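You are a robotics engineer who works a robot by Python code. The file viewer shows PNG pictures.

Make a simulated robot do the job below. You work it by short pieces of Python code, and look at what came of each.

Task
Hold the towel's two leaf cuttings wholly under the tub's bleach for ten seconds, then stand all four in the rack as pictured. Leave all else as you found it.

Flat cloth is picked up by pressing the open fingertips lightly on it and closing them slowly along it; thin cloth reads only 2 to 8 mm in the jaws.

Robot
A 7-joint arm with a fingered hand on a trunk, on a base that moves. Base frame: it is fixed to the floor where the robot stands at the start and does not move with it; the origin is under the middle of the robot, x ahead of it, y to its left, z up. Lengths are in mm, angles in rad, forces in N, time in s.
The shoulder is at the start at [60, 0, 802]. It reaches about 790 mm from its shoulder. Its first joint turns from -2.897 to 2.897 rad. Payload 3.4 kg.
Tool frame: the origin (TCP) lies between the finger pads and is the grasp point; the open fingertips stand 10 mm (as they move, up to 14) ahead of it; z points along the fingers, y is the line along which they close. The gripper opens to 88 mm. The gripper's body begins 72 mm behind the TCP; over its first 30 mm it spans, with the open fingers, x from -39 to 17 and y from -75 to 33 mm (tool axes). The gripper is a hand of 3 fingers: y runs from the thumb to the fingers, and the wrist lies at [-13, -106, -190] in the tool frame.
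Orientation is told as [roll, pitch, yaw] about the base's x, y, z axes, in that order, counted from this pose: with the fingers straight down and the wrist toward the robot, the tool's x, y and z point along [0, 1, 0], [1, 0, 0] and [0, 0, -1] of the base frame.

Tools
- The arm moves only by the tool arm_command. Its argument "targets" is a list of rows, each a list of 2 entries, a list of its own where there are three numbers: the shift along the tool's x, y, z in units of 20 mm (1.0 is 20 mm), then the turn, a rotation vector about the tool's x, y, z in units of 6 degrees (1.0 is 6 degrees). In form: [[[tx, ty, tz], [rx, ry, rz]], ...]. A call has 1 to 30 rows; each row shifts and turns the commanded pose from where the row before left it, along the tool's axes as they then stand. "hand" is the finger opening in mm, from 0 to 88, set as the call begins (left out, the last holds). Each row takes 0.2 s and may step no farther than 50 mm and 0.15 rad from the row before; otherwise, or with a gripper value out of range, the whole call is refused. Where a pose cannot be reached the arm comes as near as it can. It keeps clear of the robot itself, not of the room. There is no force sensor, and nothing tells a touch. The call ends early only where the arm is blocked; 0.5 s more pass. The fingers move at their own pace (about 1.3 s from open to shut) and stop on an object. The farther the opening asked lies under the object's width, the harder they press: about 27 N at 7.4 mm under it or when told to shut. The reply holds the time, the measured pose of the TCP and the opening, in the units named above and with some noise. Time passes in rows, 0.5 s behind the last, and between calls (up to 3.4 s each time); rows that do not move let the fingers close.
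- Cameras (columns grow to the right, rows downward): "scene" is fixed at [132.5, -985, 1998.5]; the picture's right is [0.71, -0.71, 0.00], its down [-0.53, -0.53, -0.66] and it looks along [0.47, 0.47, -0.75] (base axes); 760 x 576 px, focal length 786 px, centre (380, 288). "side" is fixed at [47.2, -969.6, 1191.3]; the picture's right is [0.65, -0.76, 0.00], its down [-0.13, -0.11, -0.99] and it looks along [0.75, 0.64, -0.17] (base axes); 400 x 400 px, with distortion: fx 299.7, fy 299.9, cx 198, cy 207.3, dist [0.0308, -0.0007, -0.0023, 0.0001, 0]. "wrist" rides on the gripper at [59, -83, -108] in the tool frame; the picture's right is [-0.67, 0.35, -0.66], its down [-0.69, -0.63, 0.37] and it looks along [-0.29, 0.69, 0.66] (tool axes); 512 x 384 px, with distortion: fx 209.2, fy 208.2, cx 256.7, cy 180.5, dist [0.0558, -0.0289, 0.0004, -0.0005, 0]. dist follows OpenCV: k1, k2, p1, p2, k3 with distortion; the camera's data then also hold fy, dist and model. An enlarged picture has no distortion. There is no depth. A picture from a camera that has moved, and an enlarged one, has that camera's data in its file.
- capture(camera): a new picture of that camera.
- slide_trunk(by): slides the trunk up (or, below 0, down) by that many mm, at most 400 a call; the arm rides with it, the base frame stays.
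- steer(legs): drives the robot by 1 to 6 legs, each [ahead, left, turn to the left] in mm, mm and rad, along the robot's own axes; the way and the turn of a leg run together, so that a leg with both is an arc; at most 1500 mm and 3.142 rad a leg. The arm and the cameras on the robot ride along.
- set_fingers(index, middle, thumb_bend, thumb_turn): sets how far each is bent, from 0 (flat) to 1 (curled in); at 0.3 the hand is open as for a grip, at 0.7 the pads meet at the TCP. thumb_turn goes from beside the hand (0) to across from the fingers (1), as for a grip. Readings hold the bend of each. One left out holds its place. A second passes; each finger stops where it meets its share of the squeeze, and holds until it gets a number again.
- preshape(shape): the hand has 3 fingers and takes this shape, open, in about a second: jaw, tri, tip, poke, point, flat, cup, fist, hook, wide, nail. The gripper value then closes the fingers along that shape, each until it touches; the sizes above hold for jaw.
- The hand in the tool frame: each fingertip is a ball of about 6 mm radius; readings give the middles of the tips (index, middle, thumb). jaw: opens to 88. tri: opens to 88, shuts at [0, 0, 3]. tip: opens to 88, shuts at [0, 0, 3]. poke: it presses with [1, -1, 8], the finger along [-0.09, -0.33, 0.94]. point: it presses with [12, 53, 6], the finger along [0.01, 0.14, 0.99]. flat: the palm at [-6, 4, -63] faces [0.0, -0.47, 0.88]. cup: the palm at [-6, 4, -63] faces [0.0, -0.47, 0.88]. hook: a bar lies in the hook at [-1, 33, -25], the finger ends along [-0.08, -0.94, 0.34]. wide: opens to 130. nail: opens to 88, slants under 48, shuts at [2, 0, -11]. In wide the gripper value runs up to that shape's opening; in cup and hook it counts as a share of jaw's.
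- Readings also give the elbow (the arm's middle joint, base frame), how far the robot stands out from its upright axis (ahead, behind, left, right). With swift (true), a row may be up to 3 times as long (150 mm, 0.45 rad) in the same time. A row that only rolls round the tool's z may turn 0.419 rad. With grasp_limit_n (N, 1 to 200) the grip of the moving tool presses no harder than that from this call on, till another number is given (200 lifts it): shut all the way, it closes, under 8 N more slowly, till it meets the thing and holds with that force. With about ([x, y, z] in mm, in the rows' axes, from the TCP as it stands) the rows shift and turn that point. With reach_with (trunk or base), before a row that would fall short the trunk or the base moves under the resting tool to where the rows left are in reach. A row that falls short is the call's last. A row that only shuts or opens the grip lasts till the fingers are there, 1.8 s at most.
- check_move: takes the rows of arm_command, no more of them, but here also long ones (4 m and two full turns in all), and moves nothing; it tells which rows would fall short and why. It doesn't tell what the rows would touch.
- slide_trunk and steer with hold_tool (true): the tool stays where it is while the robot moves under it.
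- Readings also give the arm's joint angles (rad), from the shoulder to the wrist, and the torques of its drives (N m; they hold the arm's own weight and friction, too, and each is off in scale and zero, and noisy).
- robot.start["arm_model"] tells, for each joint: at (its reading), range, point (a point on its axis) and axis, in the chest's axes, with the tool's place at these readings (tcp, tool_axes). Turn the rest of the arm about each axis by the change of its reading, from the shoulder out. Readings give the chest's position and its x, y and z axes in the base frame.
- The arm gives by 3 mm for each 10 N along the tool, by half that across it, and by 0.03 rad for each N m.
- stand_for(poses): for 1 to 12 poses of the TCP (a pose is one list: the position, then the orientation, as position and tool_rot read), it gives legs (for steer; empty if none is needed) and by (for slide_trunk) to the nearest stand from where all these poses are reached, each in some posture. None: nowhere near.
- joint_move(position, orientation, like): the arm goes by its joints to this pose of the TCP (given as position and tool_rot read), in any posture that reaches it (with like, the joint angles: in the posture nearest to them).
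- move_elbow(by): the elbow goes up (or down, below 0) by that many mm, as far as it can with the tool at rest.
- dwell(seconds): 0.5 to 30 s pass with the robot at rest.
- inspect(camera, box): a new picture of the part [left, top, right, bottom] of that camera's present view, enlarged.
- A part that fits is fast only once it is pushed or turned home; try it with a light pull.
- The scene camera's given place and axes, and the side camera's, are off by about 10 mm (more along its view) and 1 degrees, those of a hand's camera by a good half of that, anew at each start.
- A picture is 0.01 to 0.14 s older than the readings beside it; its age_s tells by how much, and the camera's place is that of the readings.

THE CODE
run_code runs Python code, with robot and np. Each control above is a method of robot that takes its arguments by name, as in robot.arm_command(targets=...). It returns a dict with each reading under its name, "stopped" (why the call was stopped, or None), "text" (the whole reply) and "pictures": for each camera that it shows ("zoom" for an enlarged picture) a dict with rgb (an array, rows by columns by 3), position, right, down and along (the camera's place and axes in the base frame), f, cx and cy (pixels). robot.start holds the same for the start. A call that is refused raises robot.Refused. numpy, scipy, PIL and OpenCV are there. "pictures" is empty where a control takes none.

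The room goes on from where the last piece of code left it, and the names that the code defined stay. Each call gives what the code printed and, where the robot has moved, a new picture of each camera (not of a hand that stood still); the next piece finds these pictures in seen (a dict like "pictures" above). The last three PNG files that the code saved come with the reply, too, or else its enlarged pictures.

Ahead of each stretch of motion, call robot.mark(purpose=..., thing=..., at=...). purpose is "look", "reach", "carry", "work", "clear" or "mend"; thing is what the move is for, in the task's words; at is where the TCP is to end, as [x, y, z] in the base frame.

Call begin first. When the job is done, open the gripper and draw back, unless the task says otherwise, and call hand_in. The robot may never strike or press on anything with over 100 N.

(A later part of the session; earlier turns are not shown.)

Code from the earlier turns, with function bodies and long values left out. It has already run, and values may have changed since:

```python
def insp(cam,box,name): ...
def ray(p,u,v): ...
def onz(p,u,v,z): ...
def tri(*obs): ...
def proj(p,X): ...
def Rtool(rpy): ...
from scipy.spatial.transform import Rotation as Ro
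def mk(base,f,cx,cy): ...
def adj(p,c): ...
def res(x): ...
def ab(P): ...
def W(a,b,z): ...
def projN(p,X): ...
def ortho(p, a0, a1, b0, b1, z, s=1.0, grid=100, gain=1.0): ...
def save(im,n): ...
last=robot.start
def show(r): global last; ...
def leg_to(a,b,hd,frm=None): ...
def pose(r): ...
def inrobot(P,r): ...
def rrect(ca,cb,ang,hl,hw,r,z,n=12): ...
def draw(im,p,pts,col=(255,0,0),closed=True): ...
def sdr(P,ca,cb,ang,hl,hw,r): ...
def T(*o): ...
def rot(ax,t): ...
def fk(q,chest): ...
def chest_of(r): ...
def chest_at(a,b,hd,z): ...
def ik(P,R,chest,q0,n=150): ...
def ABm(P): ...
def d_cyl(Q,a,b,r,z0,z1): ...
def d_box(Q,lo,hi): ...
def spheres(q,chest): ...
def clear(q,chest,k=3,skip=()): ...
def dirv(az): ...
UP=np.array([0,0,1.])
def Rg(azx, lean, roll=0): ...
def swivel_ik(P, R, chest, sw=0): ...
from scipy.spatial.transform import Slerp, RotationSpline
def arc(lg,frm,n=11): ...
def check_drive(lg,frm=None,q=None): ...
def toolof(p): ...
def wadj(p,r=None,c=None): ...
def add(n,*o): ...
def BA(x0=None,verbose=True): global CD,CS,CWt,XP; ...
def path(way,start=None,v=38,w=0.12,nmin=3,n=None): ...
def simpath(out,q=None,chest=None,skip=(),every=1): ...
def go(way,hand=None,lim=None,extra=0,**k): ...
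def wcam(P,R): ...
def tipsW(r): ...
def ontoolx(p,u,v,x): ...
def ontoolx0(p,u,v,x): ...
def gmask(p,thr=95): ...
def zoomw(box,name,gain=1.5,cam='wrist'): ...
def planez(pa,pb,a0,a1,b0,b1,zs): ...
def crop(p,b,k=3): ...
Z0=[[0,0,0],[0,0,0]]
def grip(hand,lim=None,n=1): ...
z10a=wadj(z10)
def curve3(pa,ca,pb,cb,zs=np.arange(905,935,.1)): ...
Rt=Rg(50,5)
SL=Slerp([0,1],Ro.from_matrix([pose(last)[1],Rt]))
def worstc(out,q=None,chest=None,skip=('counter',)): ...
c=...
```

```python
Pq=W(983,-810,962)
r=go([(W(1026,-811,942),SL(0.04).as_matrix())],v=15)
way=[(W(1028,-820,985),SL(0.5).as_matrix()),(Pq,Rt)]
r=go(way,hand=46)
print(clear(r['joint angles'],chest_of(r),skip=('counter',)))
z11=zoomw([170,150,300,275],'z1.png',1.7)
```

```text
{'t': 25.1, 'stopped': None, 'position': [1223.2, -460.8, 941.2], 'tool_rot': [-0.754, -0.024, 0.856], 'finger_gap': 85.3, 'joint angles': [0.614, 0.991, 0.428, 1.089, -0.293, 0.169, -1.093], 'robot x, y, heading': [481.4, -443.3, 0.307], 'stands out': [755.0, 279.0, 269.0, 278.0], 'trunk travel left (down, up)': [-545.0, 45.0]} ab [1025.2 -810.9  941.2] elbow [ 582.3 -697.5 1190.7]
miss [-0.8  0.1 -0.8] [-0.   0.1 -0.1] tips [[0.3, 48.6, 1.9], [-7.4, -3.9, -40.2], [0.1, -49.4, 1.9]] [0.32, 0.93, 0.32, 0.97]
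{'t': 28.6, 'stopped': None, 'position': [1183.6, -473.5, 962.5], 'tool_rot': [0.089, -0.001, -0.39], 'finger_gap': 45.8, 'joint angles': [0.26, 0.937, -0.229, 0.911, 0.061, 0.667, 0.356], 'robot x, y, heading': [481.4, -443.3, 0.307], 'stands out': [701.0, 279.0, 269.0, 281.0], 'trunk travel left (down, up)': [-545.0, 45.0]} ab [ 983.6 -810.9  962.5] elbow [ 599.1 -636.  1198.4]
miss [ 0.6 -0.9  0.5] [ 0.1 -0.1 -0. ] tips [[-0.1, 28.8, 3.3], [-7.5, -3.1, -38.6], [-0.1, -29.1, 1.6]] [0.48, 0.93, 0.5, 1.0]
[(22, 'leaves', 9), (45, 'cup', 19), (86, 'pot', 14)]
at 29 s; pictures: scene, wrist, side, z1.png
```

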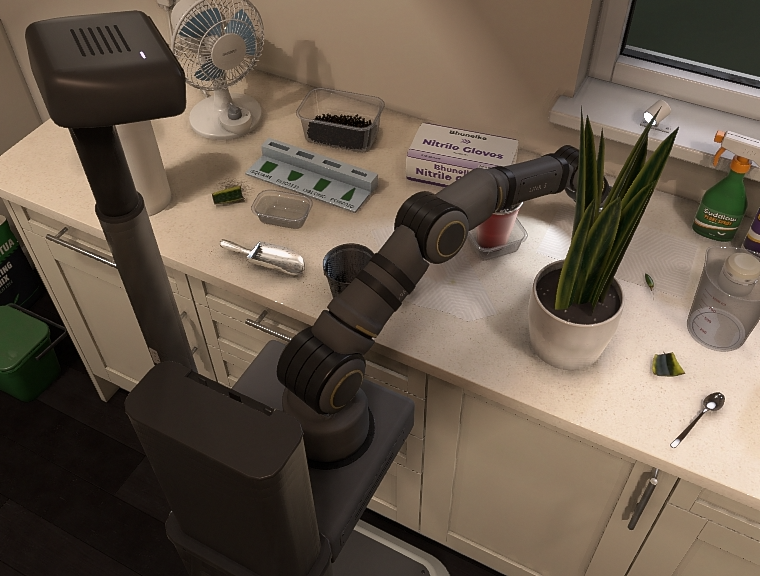

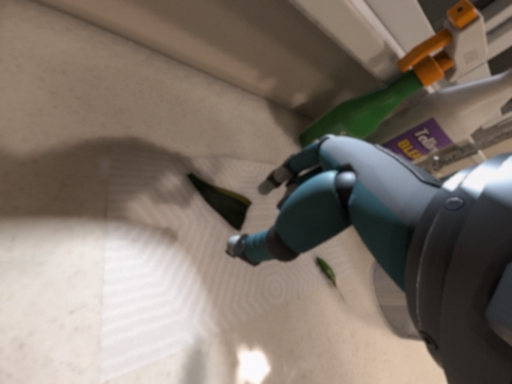

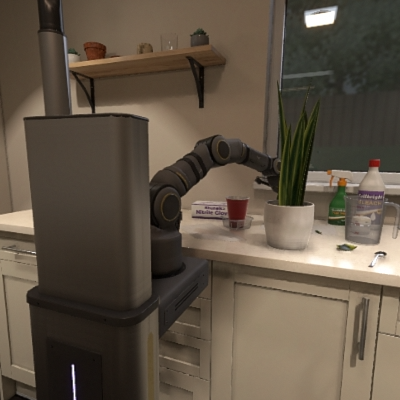

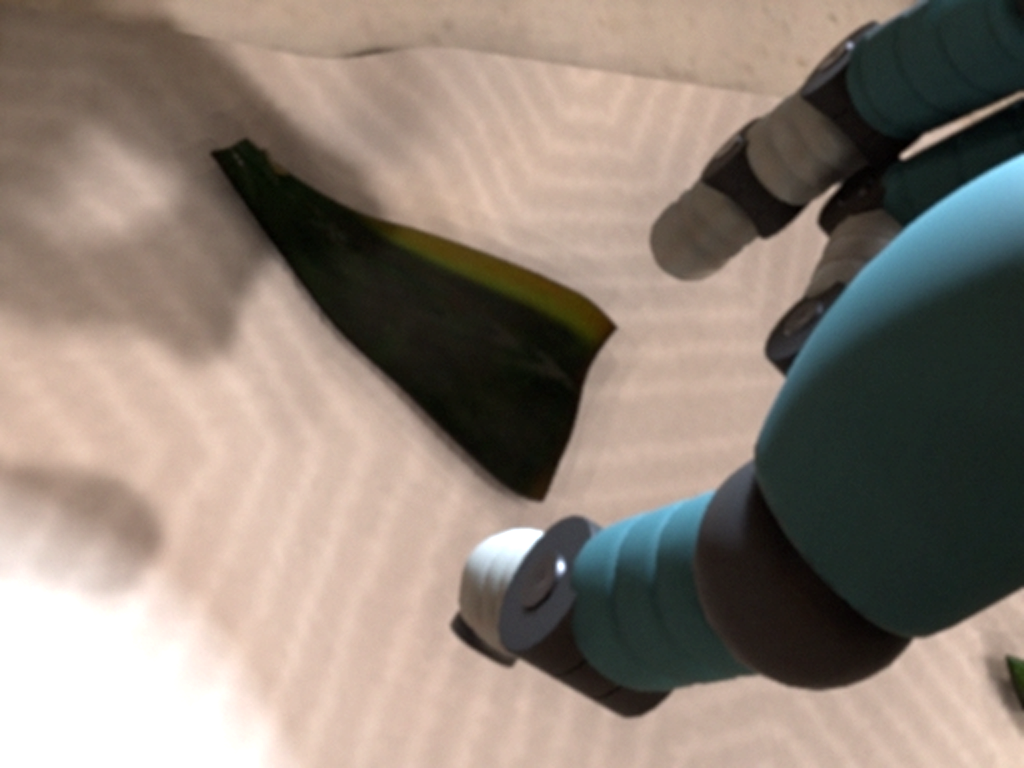

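```python
z11a=wadj(z11); w11=seen['wrist']
print(T((z11a,211,152),(z10a,567,93)),T((z11a,541,501),(z10a,343,518)))
L11=[(541,501),(500,483),(440,428),(345,340),(300,283),(250,208),(211,152)]
R11=[(617,327),(580,293),(520,265),(450,238),(380,220),(290,175),(246,139)]
L10=[(343,518),(345,480),(380,410),(430,320),(470,228),(520,160),(567,93)]
print(curve3(z11a,L11,z10a,L10))
print(np.array([ab(onz(z11a,u,v,915)) for u,v in L11]))
print(np.array([ab(onz(z11a,u,v,z)) for (u,v),z in zip(R11,(921,920,919,917.5,917,917,917))]))
save(ortho(z11a,960,1080,-880,-760,917,6,grid=20,gain=1.8),'o1.png')
```

```text
(array([1036.8, -780.2,  915.6]), [0.3, 0.3]) (array([ 981.8, -829.8,  913.9]), [0.2, 0.2])
[[ 981.8 -829.9  914.     2.8]
 [ 985.3 -823.7  912.7    0.4]
 [ 994.3 -814.2  913.2    0.6]
 [1008.4 -800.   913.2    0.6]
 [1017.  -793.3  914.     0.3]
 [1028.6 -786.3  914.6    0.3]
 [1037.2 -780.8  915.1    0.3]]
[[ 981.6 -829.2  915. ]
 [ 984.8 -822.3  915. ]
 [ 993.7 -813.1  915. ]
 [1007.7 -799.1  915. ]
 [1016.6 -792.9  915. ]
 [1028.4 -786.1  915. ]
 [1037.2 -780.8  915. ]]
[[1008.7 -846.4  921. ]
 [1015.1 -840.8  920. ]
 [1020.  -830.2  919. ]
 [1024.8 -818.5  917.5]
 [1027.2 -806.5  917. ]
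 [1033.6 -792.1  917. ]
 [1039.  -785.6  917. ]]
at 29 s; pictures: o1.png
```

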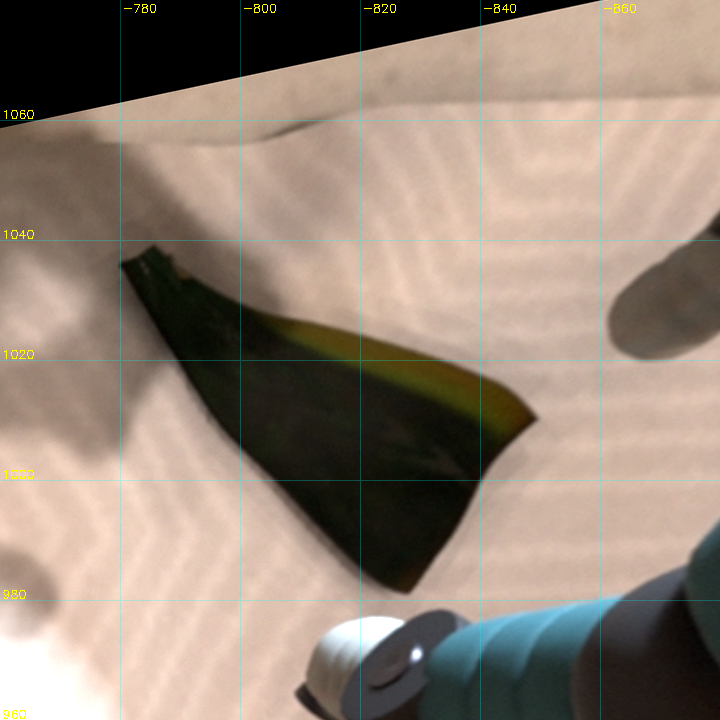

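```python
Rn=Rg(53,0); Cn=W(1003.7,-826.7,0)
rows,out=path([(Cn+[0,0,935],Rn),(Cn+[0,0,915],Rn)]); print(worstc(out))
robot.mark(purpose='reach',thing='pointed leaf cutting on the towel',at=(Cn+[0,0,917]).tolist())
r=show(robot.preshape(shape='nail')); print(r['fingertips'],r['bend'])
r=go([(Cn+[0,0,936],Rn)],hand=42,v=10)
z12=zoomw([190,150,310,285],'z1.png',1.7)
```

```text
((32, 'leaves', 9), np.float64(0.1), array([ 0.3,  1.2, -0.2,  0.5,  0. ,  0.8,  0.3]))
{'t': 29.5, 'stopped': None, 'position': [1182.2, -473.3, 962.1], 'tool_rot': [0.088, 0.0, -0.392], 'finger_gap': 78.7, 'joint angles': [0.26, 0.941, -0.229, 0.909, 0.061, 0.667, 0.356], 'robot x, y, heading': [481.4, -443.3, 0.307], 'stands out': [709.0, 279.0, 269.0, 281.0], 'trunk travel left (down, up)': [-545.0, 45.0]} ab [ 982.3 -810.3  962.1] elbow [ 599.1 -636.  1198.4]
[[0.2, 48.9, 1.3], [-7.5, -3.1, -38.6], [-0.3, -48.3, 2.0]] [0.31, 0.93, 0.33, 0.98]
{'t': 31.3, 'stopped': None, 'position': [1208.0, -482.3, 936.0], 'tool_rot': [-0.003, 0.002, -0.333], 'finger_gap': 43.0, 'joint angles': [0.305, 1.223, -0.23, 0.473, 0.035, 0.836, 0.307], 'robot x, y, heading': [481.4, -443.3, 0.307], 'stands out': [735.0, 279.0, 269.0, 294.0], 'trunk travel left (down, up)': [-545.0, 45.0]} ab [1004.2 -826.7  936. ] elbow [ 625.3 -655.8 1128.3]
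miss [ 0.5 -0.   0. ] [-0.1  0.2  0.2] tips [[0.5, 27.0, -11.0], [-7.5, -3.1, -38.6], [0.2, -28.1, -11.8]] [0.58, 0.93, 0.38, 1.0]
at 31 s; pictures: scene, wrist, side, z1.png
```

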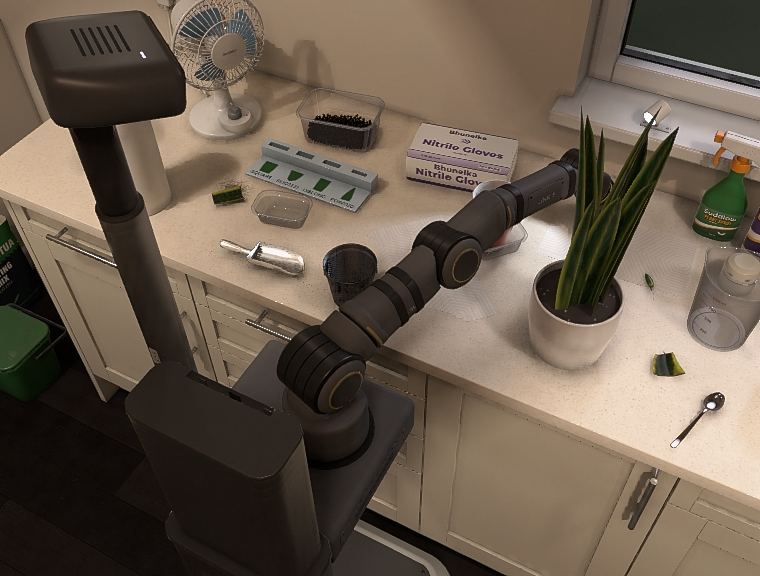

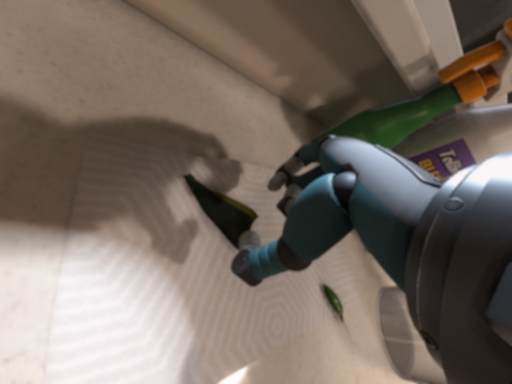

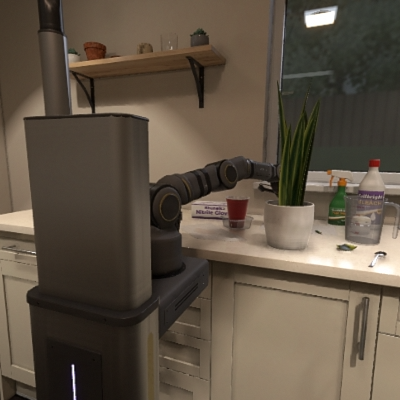

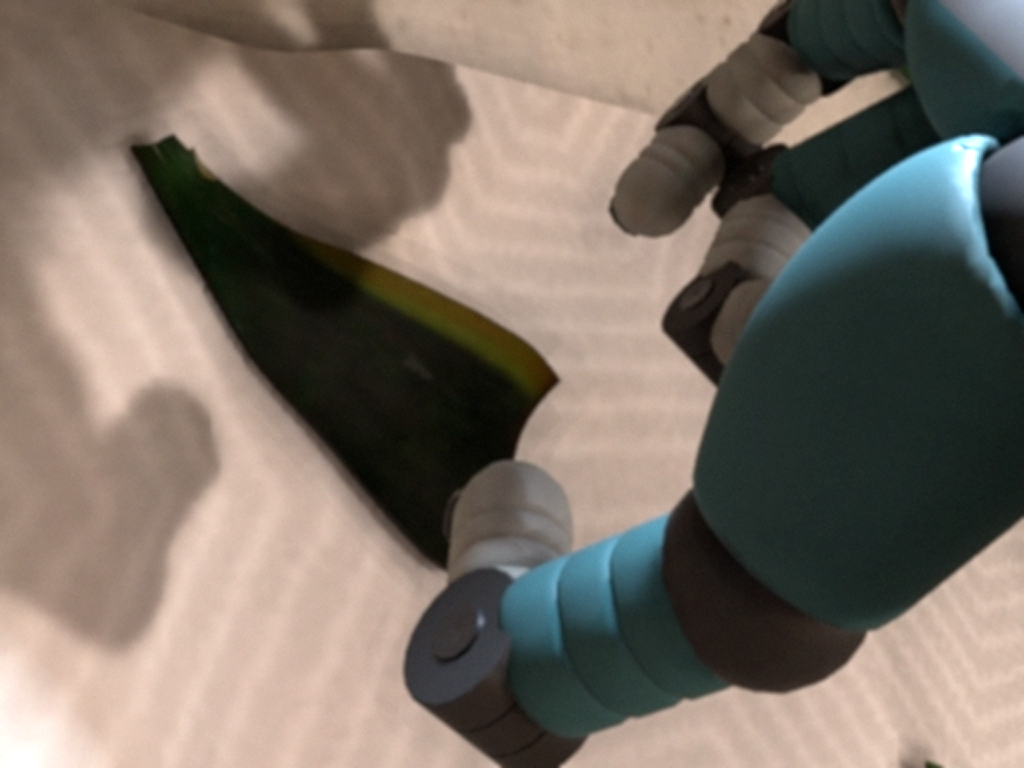

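```python
r=go([(Cn+[0,0,907.8],Rn)],v=8)
print(ABm(tipsW(r)),r['joint torques'],clear(r['joint angles'],chest_of(r)))
z13=zoomw([200,150,320,285],'z1.png',1.9)
```

```text
{'t': 32.8, 'stopped': None, 'position': [1209.3, -482.5, 907.2], 'tool_rot': [-0.001, 0.002, -0.333], 'finger_gap': 42.6, 'joint angles': [0.298, 1.241, -0.232, 0.532, 0.031, 0.757, 0.318], 'robot x, y, heading': [481.4, -443.3, 0.307], 'stands out': [735.0, 279.0, 269.0, 294.0], 'trunk travel left (down, up)': [-545.0, 45.0]} ab [1005.4 -827.3  907.2] elbow [ 624.4 -651.  1122.5]
miss [ 1.7 -0.6 -0.6] [-0.   0.1  0.2] tips [[0.5, 27.0, -11.0], [-7.5, -3.1, -38.6], [0.3, -27.9, -11.6]] [0.58, 0.93, 0.38, 1.0]
[[1027.3 -843.1  918.1]
 [ 998.5 -831.5  945.8]
 [ 983.2 -810.4  918.9]] [-0.48, -19.42, -0.63, -4.39, -0.04, -0.7, 0.02] [(14, 'counter', 23), (39, 'cup', 20), (39, 'leaves', 8)]
at 33 s; pictures: scene, wrist, side, z1.png
```

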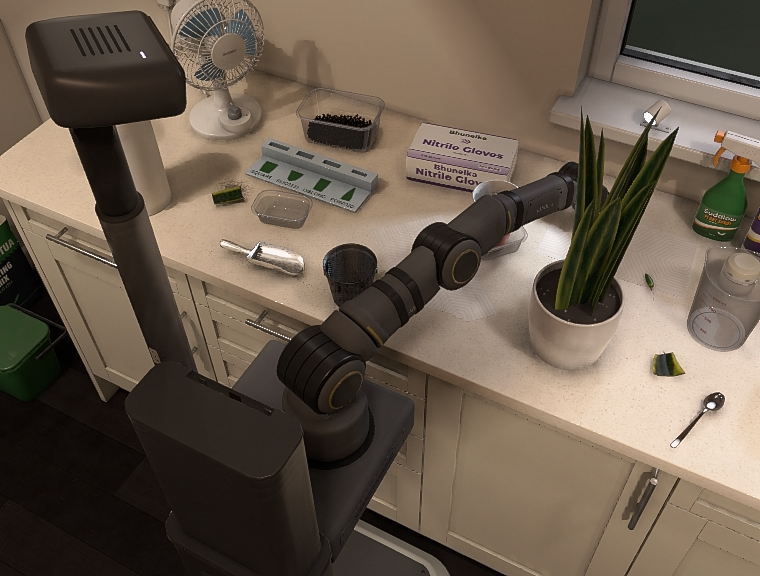

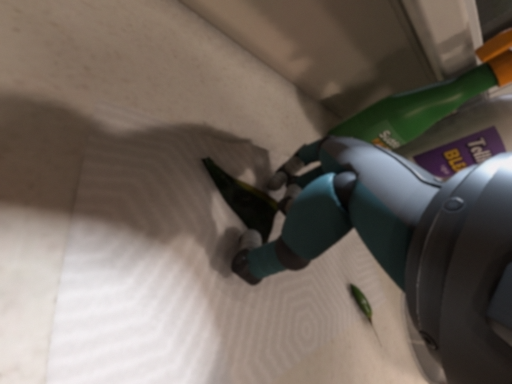

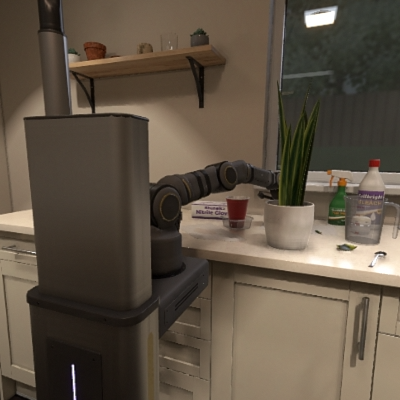

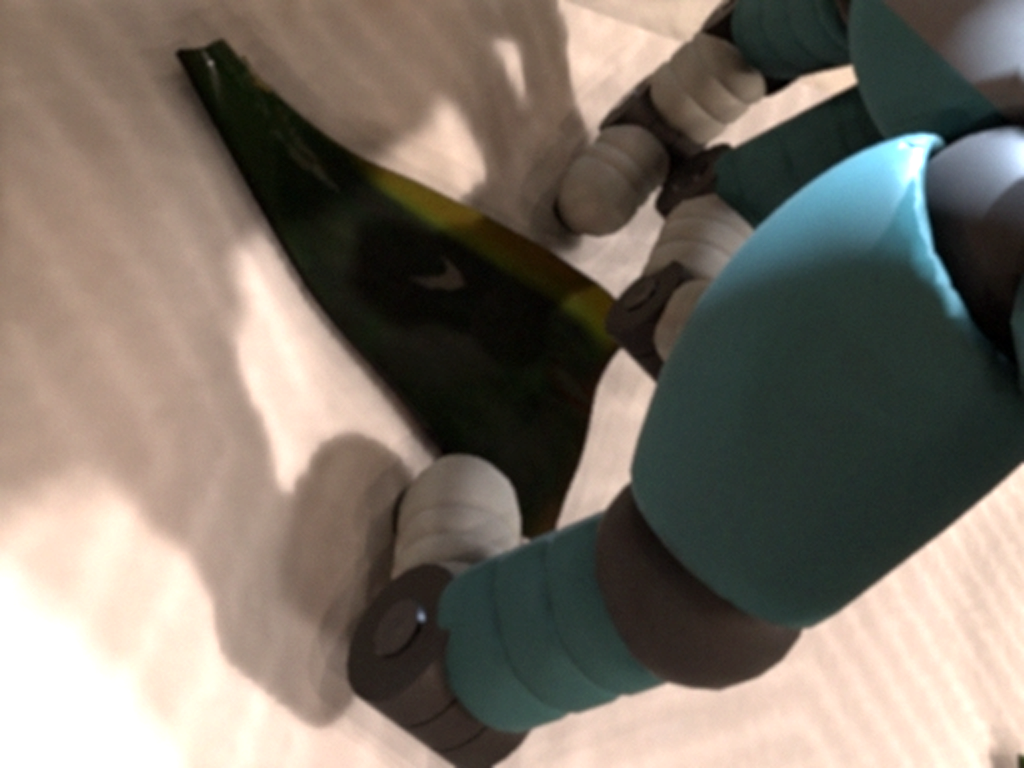

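```python
r=show(robot.arm_command(targets=[[[0,0,0.7/20],[0,0,0]],Z0,Z0,Z0],hand=0,grasp_limit_n=5)); print(r['fingertips'],r['bend'],ABm(tipsW(r)))
z14=zoomw([200,150,320,285],'z1.png',1.9)
```

```text
{'t': 35.1, 'stopped': None, 'position': [1209.3, -482.2, 907.2], 'tool_rot': [-0.001, 0.002, -0.333], 'finger_gap': 17.3, 'joint angles': [0.298, 1.243, -0.232, 0.529, 0.031, 0.761, 0.318], 'robot x, y, heading': [481.4, -443.3, 0.307], 'stands out': [728.0, 279.0, 269.0, 291.0], 'trunk travel left (down, up)': [-545.0, 45.0]} ab [1005.4 -827.   907.2] elbow [ 622.4 -654.3 1124.6]
[[2.0, 12.7, -9.8], [-7.2, -4.9, -41.1], [0.9, -16.7, -12.3]] [0.72, 0.94, 0.5, 1.0] [[1016.8 -833.   917. ]
 [ 997.3 -829.9  948.3]
 [ 992.6 -816.3  919.5]]
at 35 s; pictures: scene, wrist, side, z1.png
```

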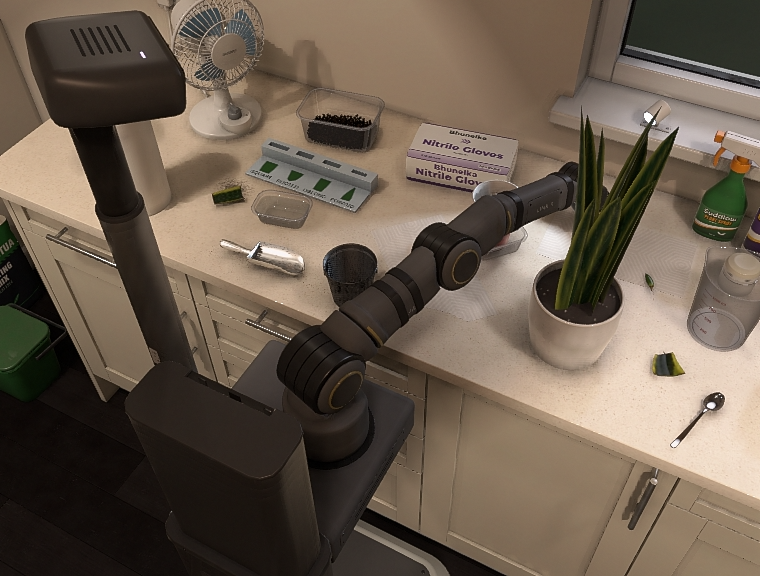

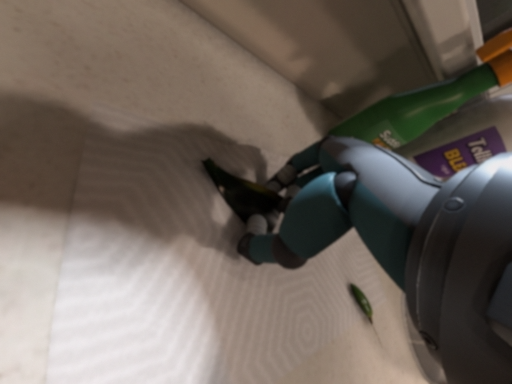

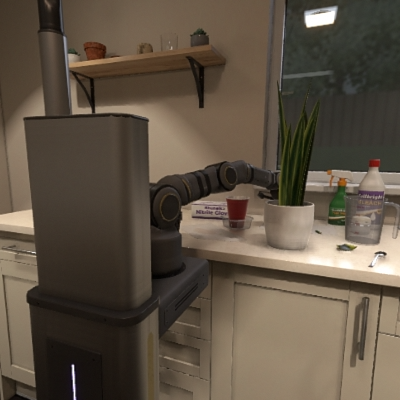

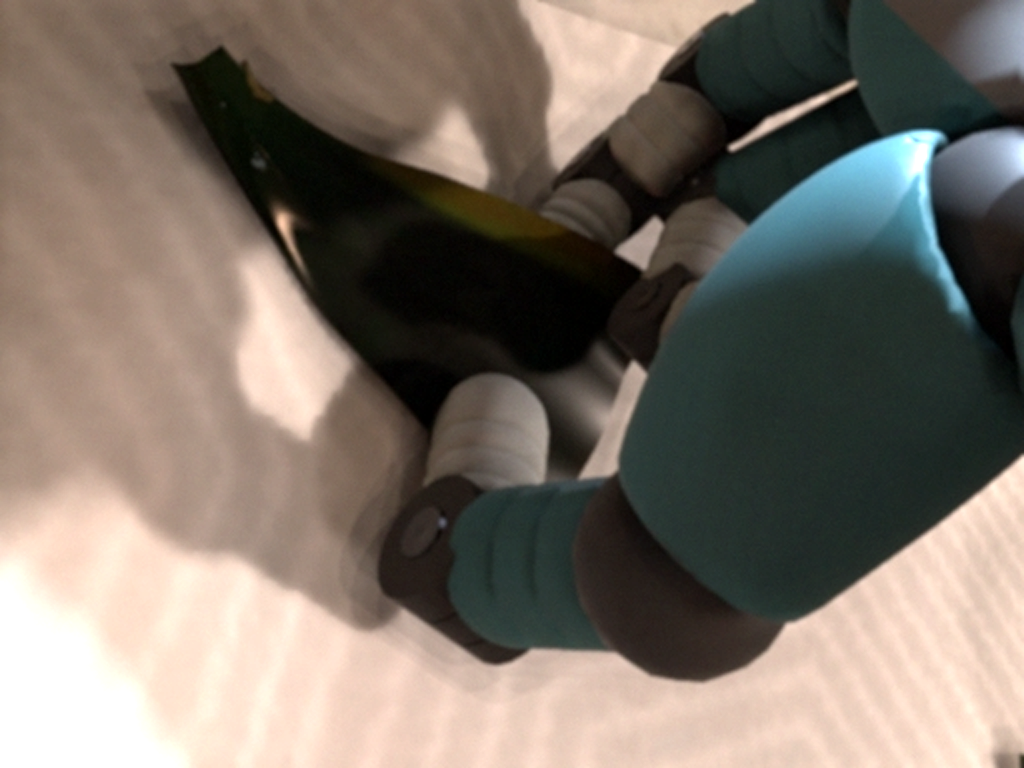

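```python
robot.mark(purpose='carry',thing='pointed leaf cutting',at=(Cn+[0,0,930]).tolist())
r=show(robot.arm_command(targets=[[[0,0,-d/20],[0,0,0]] for d in (2,3,4,5,6)])); print(r['fingertips'],r['bend'],ABm(tipsW(r)))
z15=zoomw([190,140,320,285],'z1.png',1.9)
```

```text
{'t': 37.2, 'stopped': None, 'position': [1209.0, -481.1, 927.3], 'tool_rot': [0.003, 0.0, -0.338], 'finger_gap': 0.0, 'joint angles': [0.302, 1.22, -0.232, 0.51, 0.033, 0.799, 0.318], 'robot x, y, heading': [481.4, -443.3, 0.307], 'stands out': [722.0, 279.0, 269.0, 291.0], 'trunk travel left (down, up)': [-545.0, 45.0]} ab [1005.5 -825.9  927.3] elbow [ 626.3 -657.  1129.9]
[[2.4, 4.4, -9.2], [-6.2, -3.8, -41.0], [2.6, -7.7, -10.2]] [0.76, 0.93, 0.54, 1.0] [[1010.4 -826.7  936.5]
 [ 998.7 -828.7  968.3]
 [1000.9 -819.2  937.5]]
at 37 s; pictures: scene, wrist, side, z1.png
```

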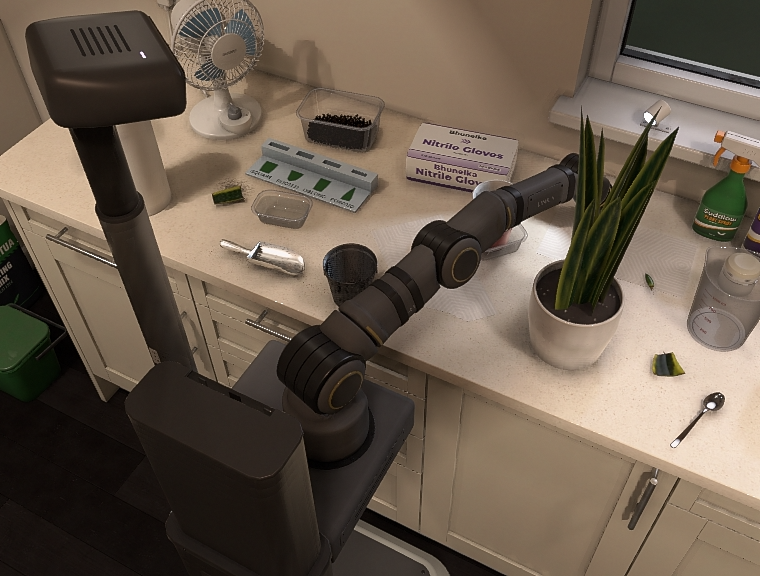

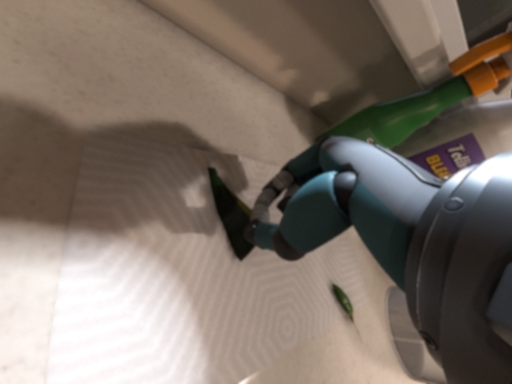

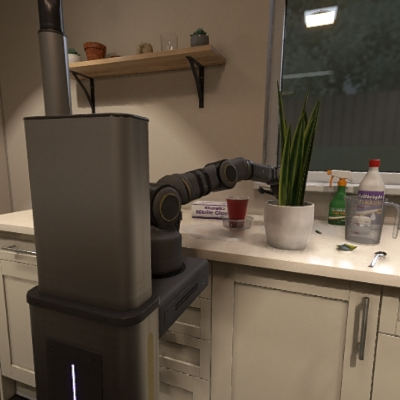

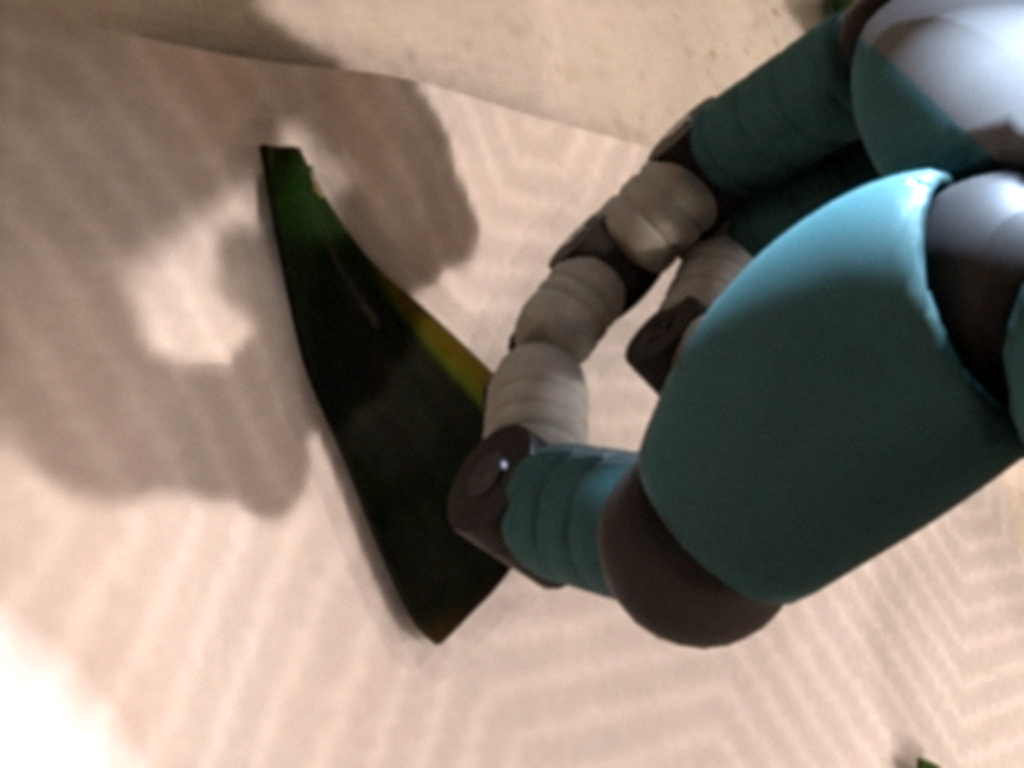

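```python
z15a=wadj(z15)
print([ab(onz(z15a,u,v,z)) for u,v,z in ((261,146,915.5),(299,148,917),(440,643,914.3))])
robot.mark(purpose='mend',thing='pointed leaf cutting',at=W(1000,-815,945).tolist())
R=Rg(42,6); Pq=W(995,-815,944)
rows,out=path([(Pq,R)]); print(worstc(out))
r=go([(Pq,R)],v=10,w=0.08)
r=show(robot.preshape(shape='tip')); print(r['fingertips'],r['bend'])
z16=zoomw([185,140,315,285],'z1.png',1.9)
```

```text
[array([1042.6, -794.9,  915.5]), array([1042.8, -800.3,  917. ]), array([ 972.7, -820. ,  914.3])]
((41, 'leaves', 9), np.float64(0.1), array([ 0.2,  1.1, -0.3,  0.8,  0. ,  0.7,  0.6]))
{'t': 38.8, 'stopped': None, 'position': [1195.0, -476.0, 943.6], 'tool_rot': [0.104, -0.001, -0.528], 'finger_gap': 0.0, 'joint angles': [0.22, 1.047, -0.309, 0.791, 0.037, 0.707, 0.557], 'robot x, y, heading': [481.4, -443.3, 0.307], 'stands out': [704.0, 279.0, 269.0, 288.0], 'trunk travel left (down, up)': [-545.0, 45.0]} ab [ 993.7 -816.8  943.6] elbow [ 614.5 -635.2 1173.8]
miss [-1.3 -1.8 -0.4] [-0.1 -0.   0. ] tips [[2.6, 2.5, -10.6], [-6.9, -2.2, -48.2], [1.5, -6.6, -10.1]] [0.76, 1.0, 0.55, 1.0]
{'t': 39.6, 'stopped': None, 'position': [1195.0, -475.9, 943.4], 'tool_rot': [0.104, -0.001, -0.528], 'finger_gap': 81.2, 'joint angles': [0.22, 1.049, -0.309, 0.791, 0.037, 0.707, 0.557], 'robot x, y, heading': [481.4, -443.3, 0.307], 'stands out': [714.0, 279.0, 269.0, 289.0], 'trunk travel left (down, up)': [-545.0, 45.0]} ab [ 993.7 -816.7  943.4] elbow [ 614.5 -635.2 1173.8]
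[[0.1, 47.6, 2.6], [-7.3, -3.6, -40.9], [-0.3, -46.0, 1.4]] [0.32, 0.94, 0.33, 1.0]
at 40 s; pictures: scene, wrist, side, z1.png
```

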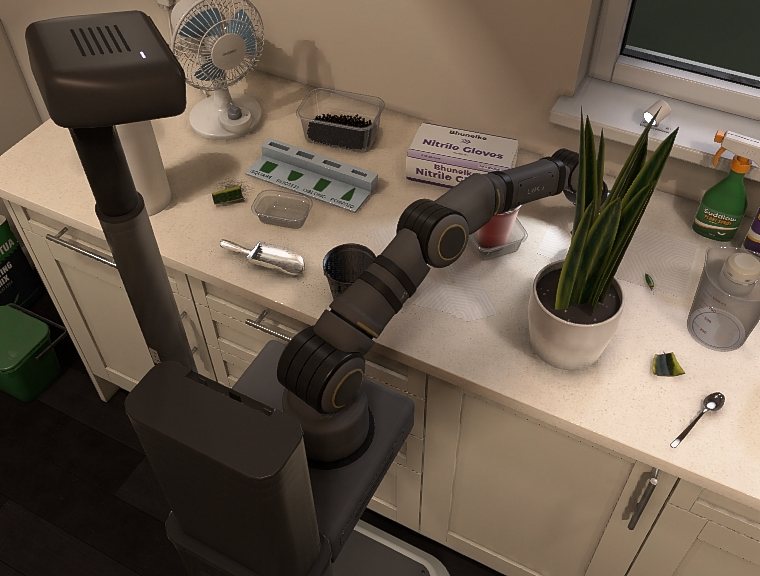

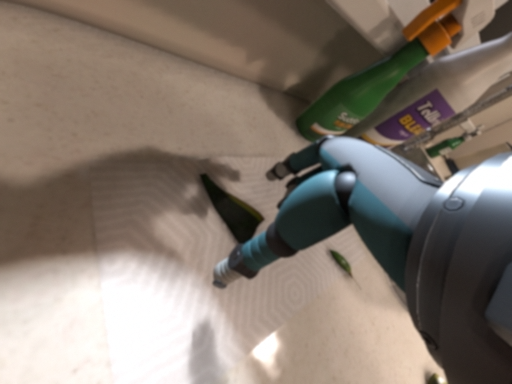

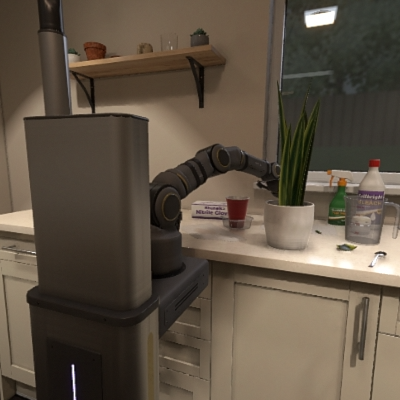

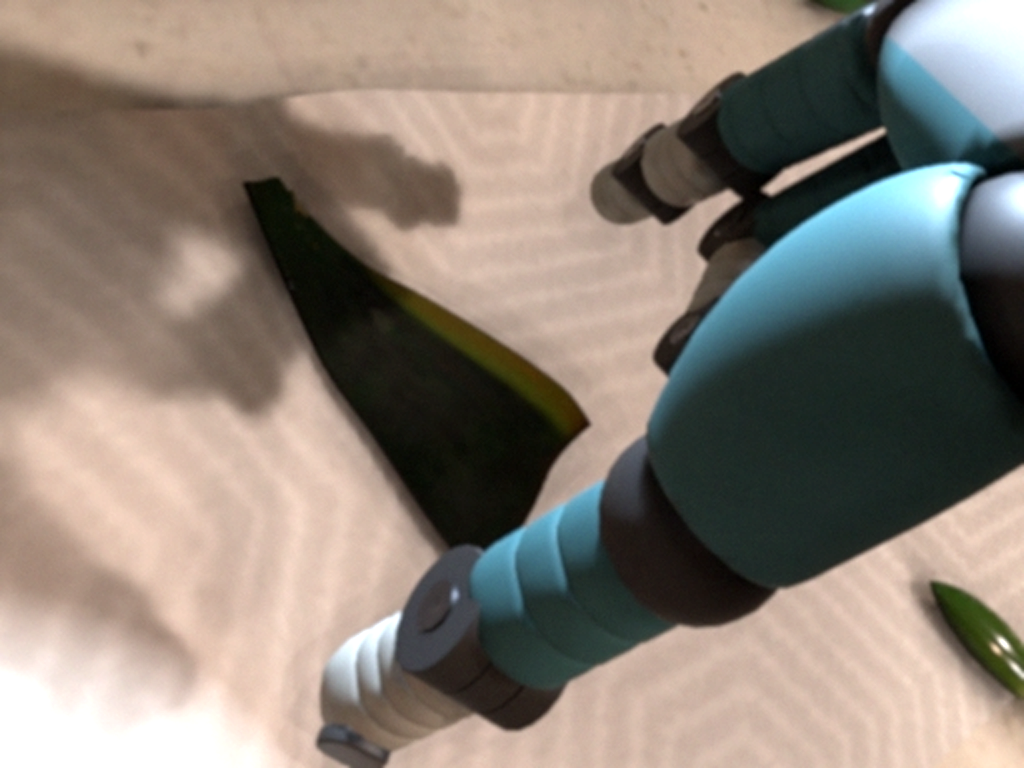

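```python
z16a=wadj(z16); z12a=wadj(z12); z13a=wadj(z13)
print('bR',T((z11a,617,327),(z12a,560,380)),'tipL',T((z11a,211,152),(z12a,131,147),(z13a,177,51)),'tipR',T((z11a,246,139),(z12a,174,135),(z13a,223,39)))
print('now tipL',T((z15a,261,146),(z16a,243,183)),T((z15a,299,148),(z16a,277,177)))
R13=[(223,39),(270,92),(340,145),(380,165),(450,200),(520,235),(580,272),(612,295)]
print(curve3(z11a,R11,z13a,R13))
L13=[(177,51),(215,125),(260,210),(305,285),(360,355),(410,420),(440,452)]
print(curve3(z11a,L11,z13a,L13))
L16=[(243,183),(270,255),(300,325),(325,368),(380,445),(445,545)]; R16=[(590,425),(565,392),(520,358),(460,319),(380,272),(320,228),(277,177)]
print(np.array([ab(onz(z16a,u,v,914.5)) for u,v in L16]))
print(np.array([ab(onz(z16a,u,v,z)) for (u,v),z in zip(R16,(921,920.3,919.3,918,917,917,917))]))
save(ortho(z16a,950,1070,-880,-760,917,6,grid=20,gain=1.8),'o1.png')
```

```text
bR (array([1008.6, -846.4,  920.6]), [0.4, 0.4]) tipL (array([1039.3, -782.6,  910.1]), [0.6, 0.4, 0.2]) tipR (array([1041.1, -787.5,  912.4]), [0.5, 0.3, 0.2])
now tipL (array([1044. , -795.5,  913.2]), [0.7, 0.7]) (array([1043.8, -800.5,  915.5]), [0.7, 0.7])
[[1015.  -859.5  905.    23.6]
 [1020.8 -851.   906.8    0.2]
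 [1026.4 -840.2  905.     1.3]
 [1030.8 -826.4  905.     5.5]
 [1033.1 -813.1  905.1    0.2]
 [1039.2 -797.   906.6    0.2]
 [1042.9 -788.5  910.2    4.8]]
[[ 983.7 -836.1  905.   119.3]
 [ 987.1 -828.7  905.    68.7]
 [ 996.6 -819.   905.     6.2]
 [1011.4 -804.2  905.     0.5]
 [1020.9 -797.6  905.     1. ]
 [1033.4 -790.4  905.     1.8]
 [1042.  -784.3  906.3    5.4]]
[[1043.5 -794.   914.5]
 [1030.5 -795.6  914.5]
 [1018.3 -797.6  914.5]
 [1010.8 -800.   914.5]
 [ 997.2 -805.9  914.5]
 [ 979.9 -812.5  914.5]]
[[ 992.2 -843.5  921. ]
 [ 998.8 -841.   920.3]
 [1006.3 -834.5  919.3]
 [1015.  -825.5  918. ]
 [1025.2 -813.1  917. ]
 [1033.7 -804.2  917. ]
 [1043.2 -798.9  917. ]]
at 40 s; pictures: o1.png
```

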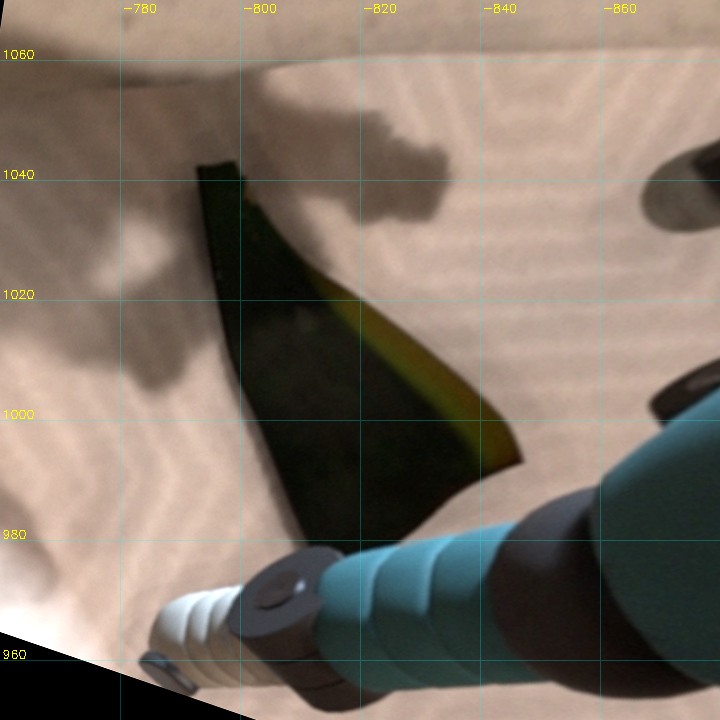

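```python
Rr=Rg(33,8); ER=W(1007,-833.7,919.2); Yv=Rr[:,1]
idx_t=np.array([0,22.5,2.7])
Pq=ER+Yv*(6+1.5)+UP*6.0-Rr@idx_t
rows,out=path([(Pq,Rr)]); print(ab(Pq),worstc(out))
robot.mark(purpose='reach',thing='pointed leaf cutting on the towel',at=(Pq-UP*6).tolist())
r=go([(Pq+UP*8,Rr),(Pq,Rr)],hand=33,v=5,w=0.05,extra=2)
print(ABm(tipsW(r)))
z17=zoomw([200,150,310,275],'z1.png',2.0)
```

```text
[ 998.5 -821.3  927.9] ((45, 'cup', 20), np.float64(0.1), array([ 0.2,  1.1, -0.4,  0.7,  0. ,  0.7,  0.8]))
{'t': 41.9, 'stopped': None, 'position': [1201.8, -478.3, 928.6], 'tool_rot': [0.14, -0.002, -0.686], 'finger_gap': 34.8, 'joint angles': [0.188, 1.131, -0.389, 0.71, 0.03, 0.745, 0.77], 'robot x, y, heading': [481.4, -443.3, 0.307], 'stands out': [706.0, 279.0, 269.0, 294.0], 'trunk travel left (down, up)': [-545.0, 45.0]} ab [ 999.5 -821.   928.6] elbow [ 623.  -627.3 1152.3]
miss [1.  0.3 0.7] [-0.1 -0.1 -0. ] tips [[-0.6, 22.1, 3.1], [-6.5, -2.7, -40.0], [-0.2, -23.0, 2.2]] [0.55, 0.93, 0.53, 1.0]
[[1011.4 -839.7  925.5]
 [ 987.9 -825.3  967.3]
 [ 987.1 -801.7  926.3]]
at 42 s; pictures: scene, wrist, side, z1.png
```

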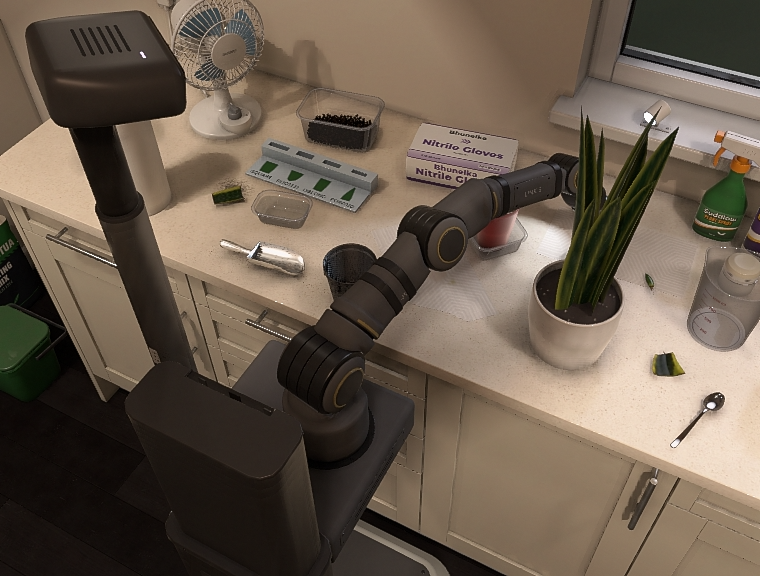

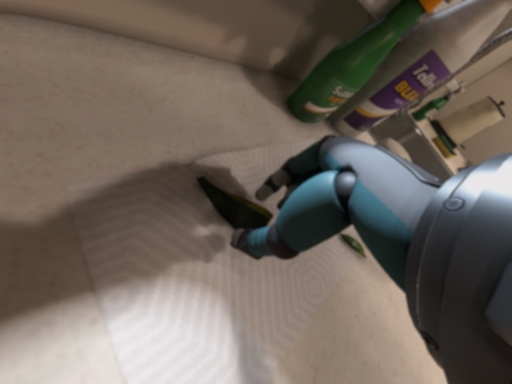

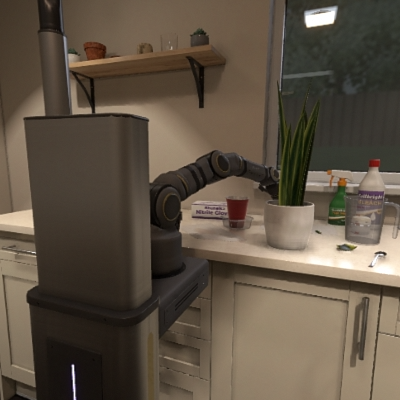

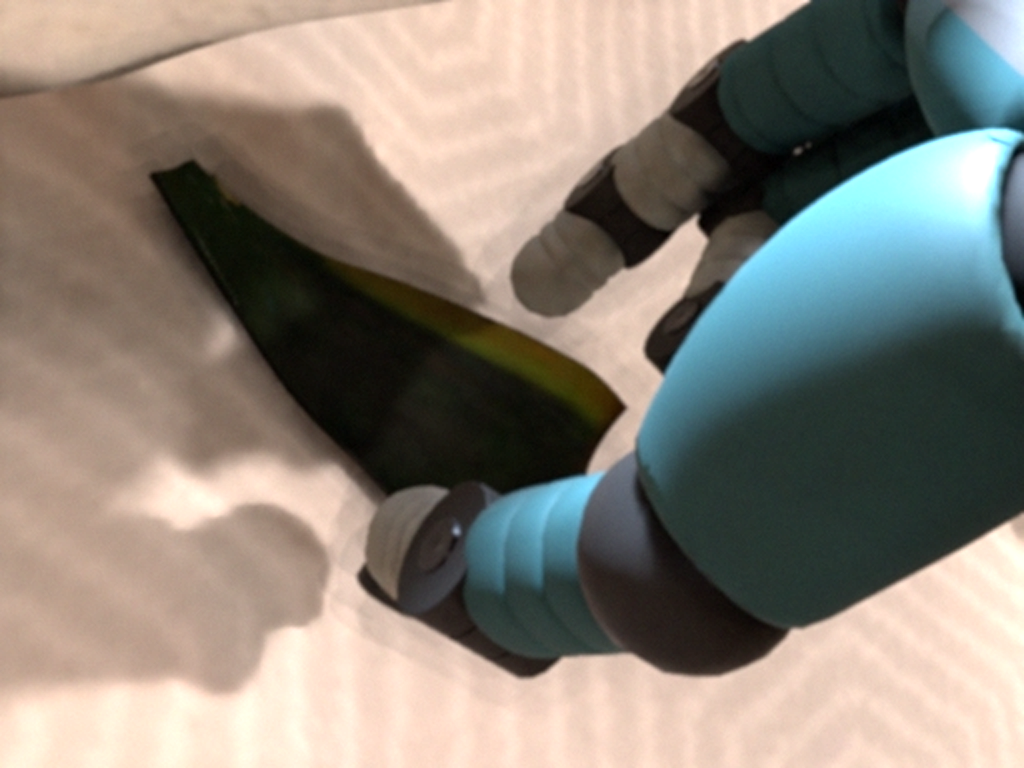

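```python
z17a=wadj(z17); P,R=pose(last); tw=tipsW(last)
print([proj(z17a,t) for t in tw])
R17=[(626,406),(590,370),(540,342),(480,315),(400,283),(330,258)]
for (u,v),z in zip(R17,(921,920.3,919.5,918.7,917.5,917)): print(R.T@(onz(z17a,u,v,z)-tw[0]),ab(onz(z17a,u,v,z)))
for u,v in ((385,492),(340,447),(285,385)): print(R.T@(onz(z17a,u,v,914.5)-tw[2]),ab(onz(z17a,u,v,914.5)))
print(T((z16a,590,425),(z17a,626,406)),T((z16a,243,183),(z17a,150,175)))
for o in planez(z16a,z17a,1030,1056,-850,-815,range(906,920,2)): print(o)
```

```text
[array([547.4, 280.7]), array([781.2, 351.3]), array([414.7, 547.4])]
[-20.7  -4.9   1.6] [ 991.7 -846.7  921. ]
[-14.   -3.3   3.3] [ 998.4 -844.2  920.3]
[-5.9 -4.4  5.2] [1004.7 -838.8  919.5]
[ 3.2 -6.7  7.3] [1011.3 -831.8  918.7]
[ 14.6 -10.1  10.1] [1019.2 -822.6  917.5]
[ 24.  -13.7  11.9] [1025.3 -814.4  917. ]
[ 1.  10.3 12.1] [ 994.9 -808.9  914.5]
[ 8.8 11.5 13.2] [1002.2 -805.6  914.5]
[18.7 13.7 14.6] [1011.8 -802.   914.5]
(array([ 990.8, -834.2,  932.5]), [1.0, 1.0]) (array([1034.9, -785.2,  932.7]), [0.9, 0.9])
(906, -0.1, 0.36, np.float64(0.0), np.float64(5.0))
(908, -0.08, 0.39, np.float64(0.5), np.float64(5.0))
(910, -0.08, 0.45, np.float64(0.5), np.float64(5.0))
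(912, -0.07, 0.53, np.float64(0.5), np.float64(5.0))
(914, -0.06, 0.6, np.float64(1.0), np.float64(5.0))
(916, -0.06, 0.64, np.float64(1.0), np.float64(5.0))
(918, -0.04, 0.65, np.float64(1.5), np.float64(5.0))
at 42 s; pictures: none, as the robot has not moved
```

```python
w17=seen['wrist']
save(np.hstack([ortho(p,960,1080,-870,-770,912,5,grid=10,gain=1.6) for p in (z16a,z17a,z15a)]),'o1.png')
for p in (z15,z16,z17): print(ab(toolof(p)[0]),p['age_s'])
Pf,Rf,_,_=fk(last['joint angles'],chest_of(last)); print(ab(Pf),ab(last['position']))
```

```text
[1005.2 -825.7  927.5] 0.046
[ 995.3 -814.5  943.6] 0.042
[ 999.4 -820.9  929.6] 0.026
[ 999.  -821.   929.2] [ 999.5 -821.   928.6]
at 42 s; pictures: o1.png
```

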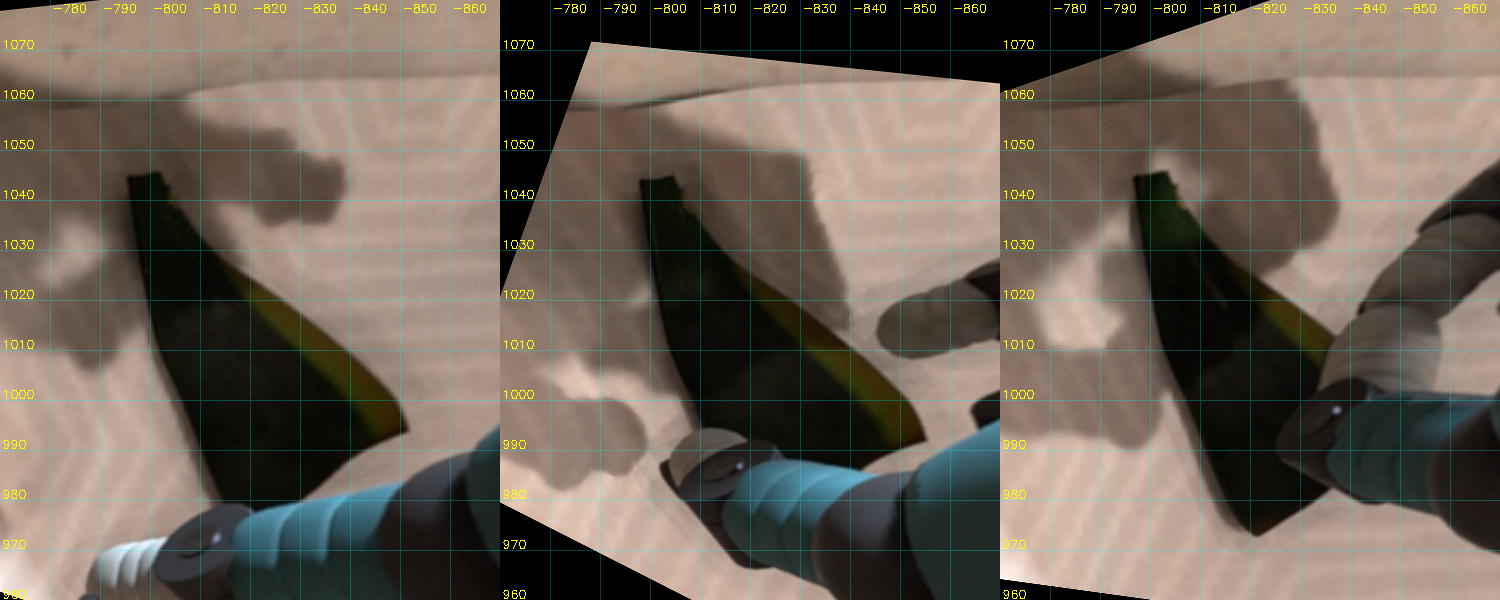

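```python
P,R=pose(last); dn=R.T@(-UP)
rows=[[((dn*d+np.array([0,-l,0]))/20).tolist(),[0,0,0]] for d,l in ((2.5,.3),(1.7,.5),(1.3,.8),(1.2,.8),(1.0,.6))]
r=show(robot.arm_command(targets=rows)); print(ABm(tipsW(r)))
r=grip(0,4,n=2)
z18=zoomw([200,150,310,275],'z1.png',2.0)
```

```text
{'t': 43.4, 'stopped': None, 'position': [1198.9, -476.0, 921.9], 'tool_rot': [0.14, -0.002, -0.686], 'finger_gap': 35.1, 'joint angles': [0.176, 1.124, -0.393, 0.752, 0.028, 0.716, 0.778], 'robot x, y, heading': [481.4, -443.3, 0.307], 'stands out': [705.0, 279.0, 269.0, 292.0], 'trunk travel left (down, up)': [-545.0, 45.0]} ab [ 997.4 -818.   921.9] elbow [ 623.  -627.2 1155.8]
[[1010.4 -837.4  918.5]
 [ 985.8 -822.2  960.6]
 [ 985.  -798.6  919.6]]
{'t': 44.7, 'stopped': None, 'position': [1199.0, -476.0, 921.7], 'tool_rot': [0.14, -0.002, -0.686], 'finger_gap': 14.8, 'joint angles': [0.176, 1.126, -0.393, 0.749, 0.028, 0.716, 0.778], 'robot x, y, heading': [481.4, -443.3, 0.307], 'stands out': [702.0, 279.0, 269.0, 292.0], 'trunk travel left (down, up)': [-545.0, 45.0]} ab [ 997.5 -818.   921.7] elbow [ 623.  -627.2 1155.8]
[[-0.6, 14.3, 4.5], [-6.5, -3.3, -38.9], [0.2, -15.3, 3.0]] [0.62, 0.93, 0.62, 1.0] [[1005.3 -830.   917.2]
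 [ 985.7 -821.6  959.3]
 [ 989.7 -804.8  918.7]]
at 45 s; pictures: scene, wrist, side, z1.png
```

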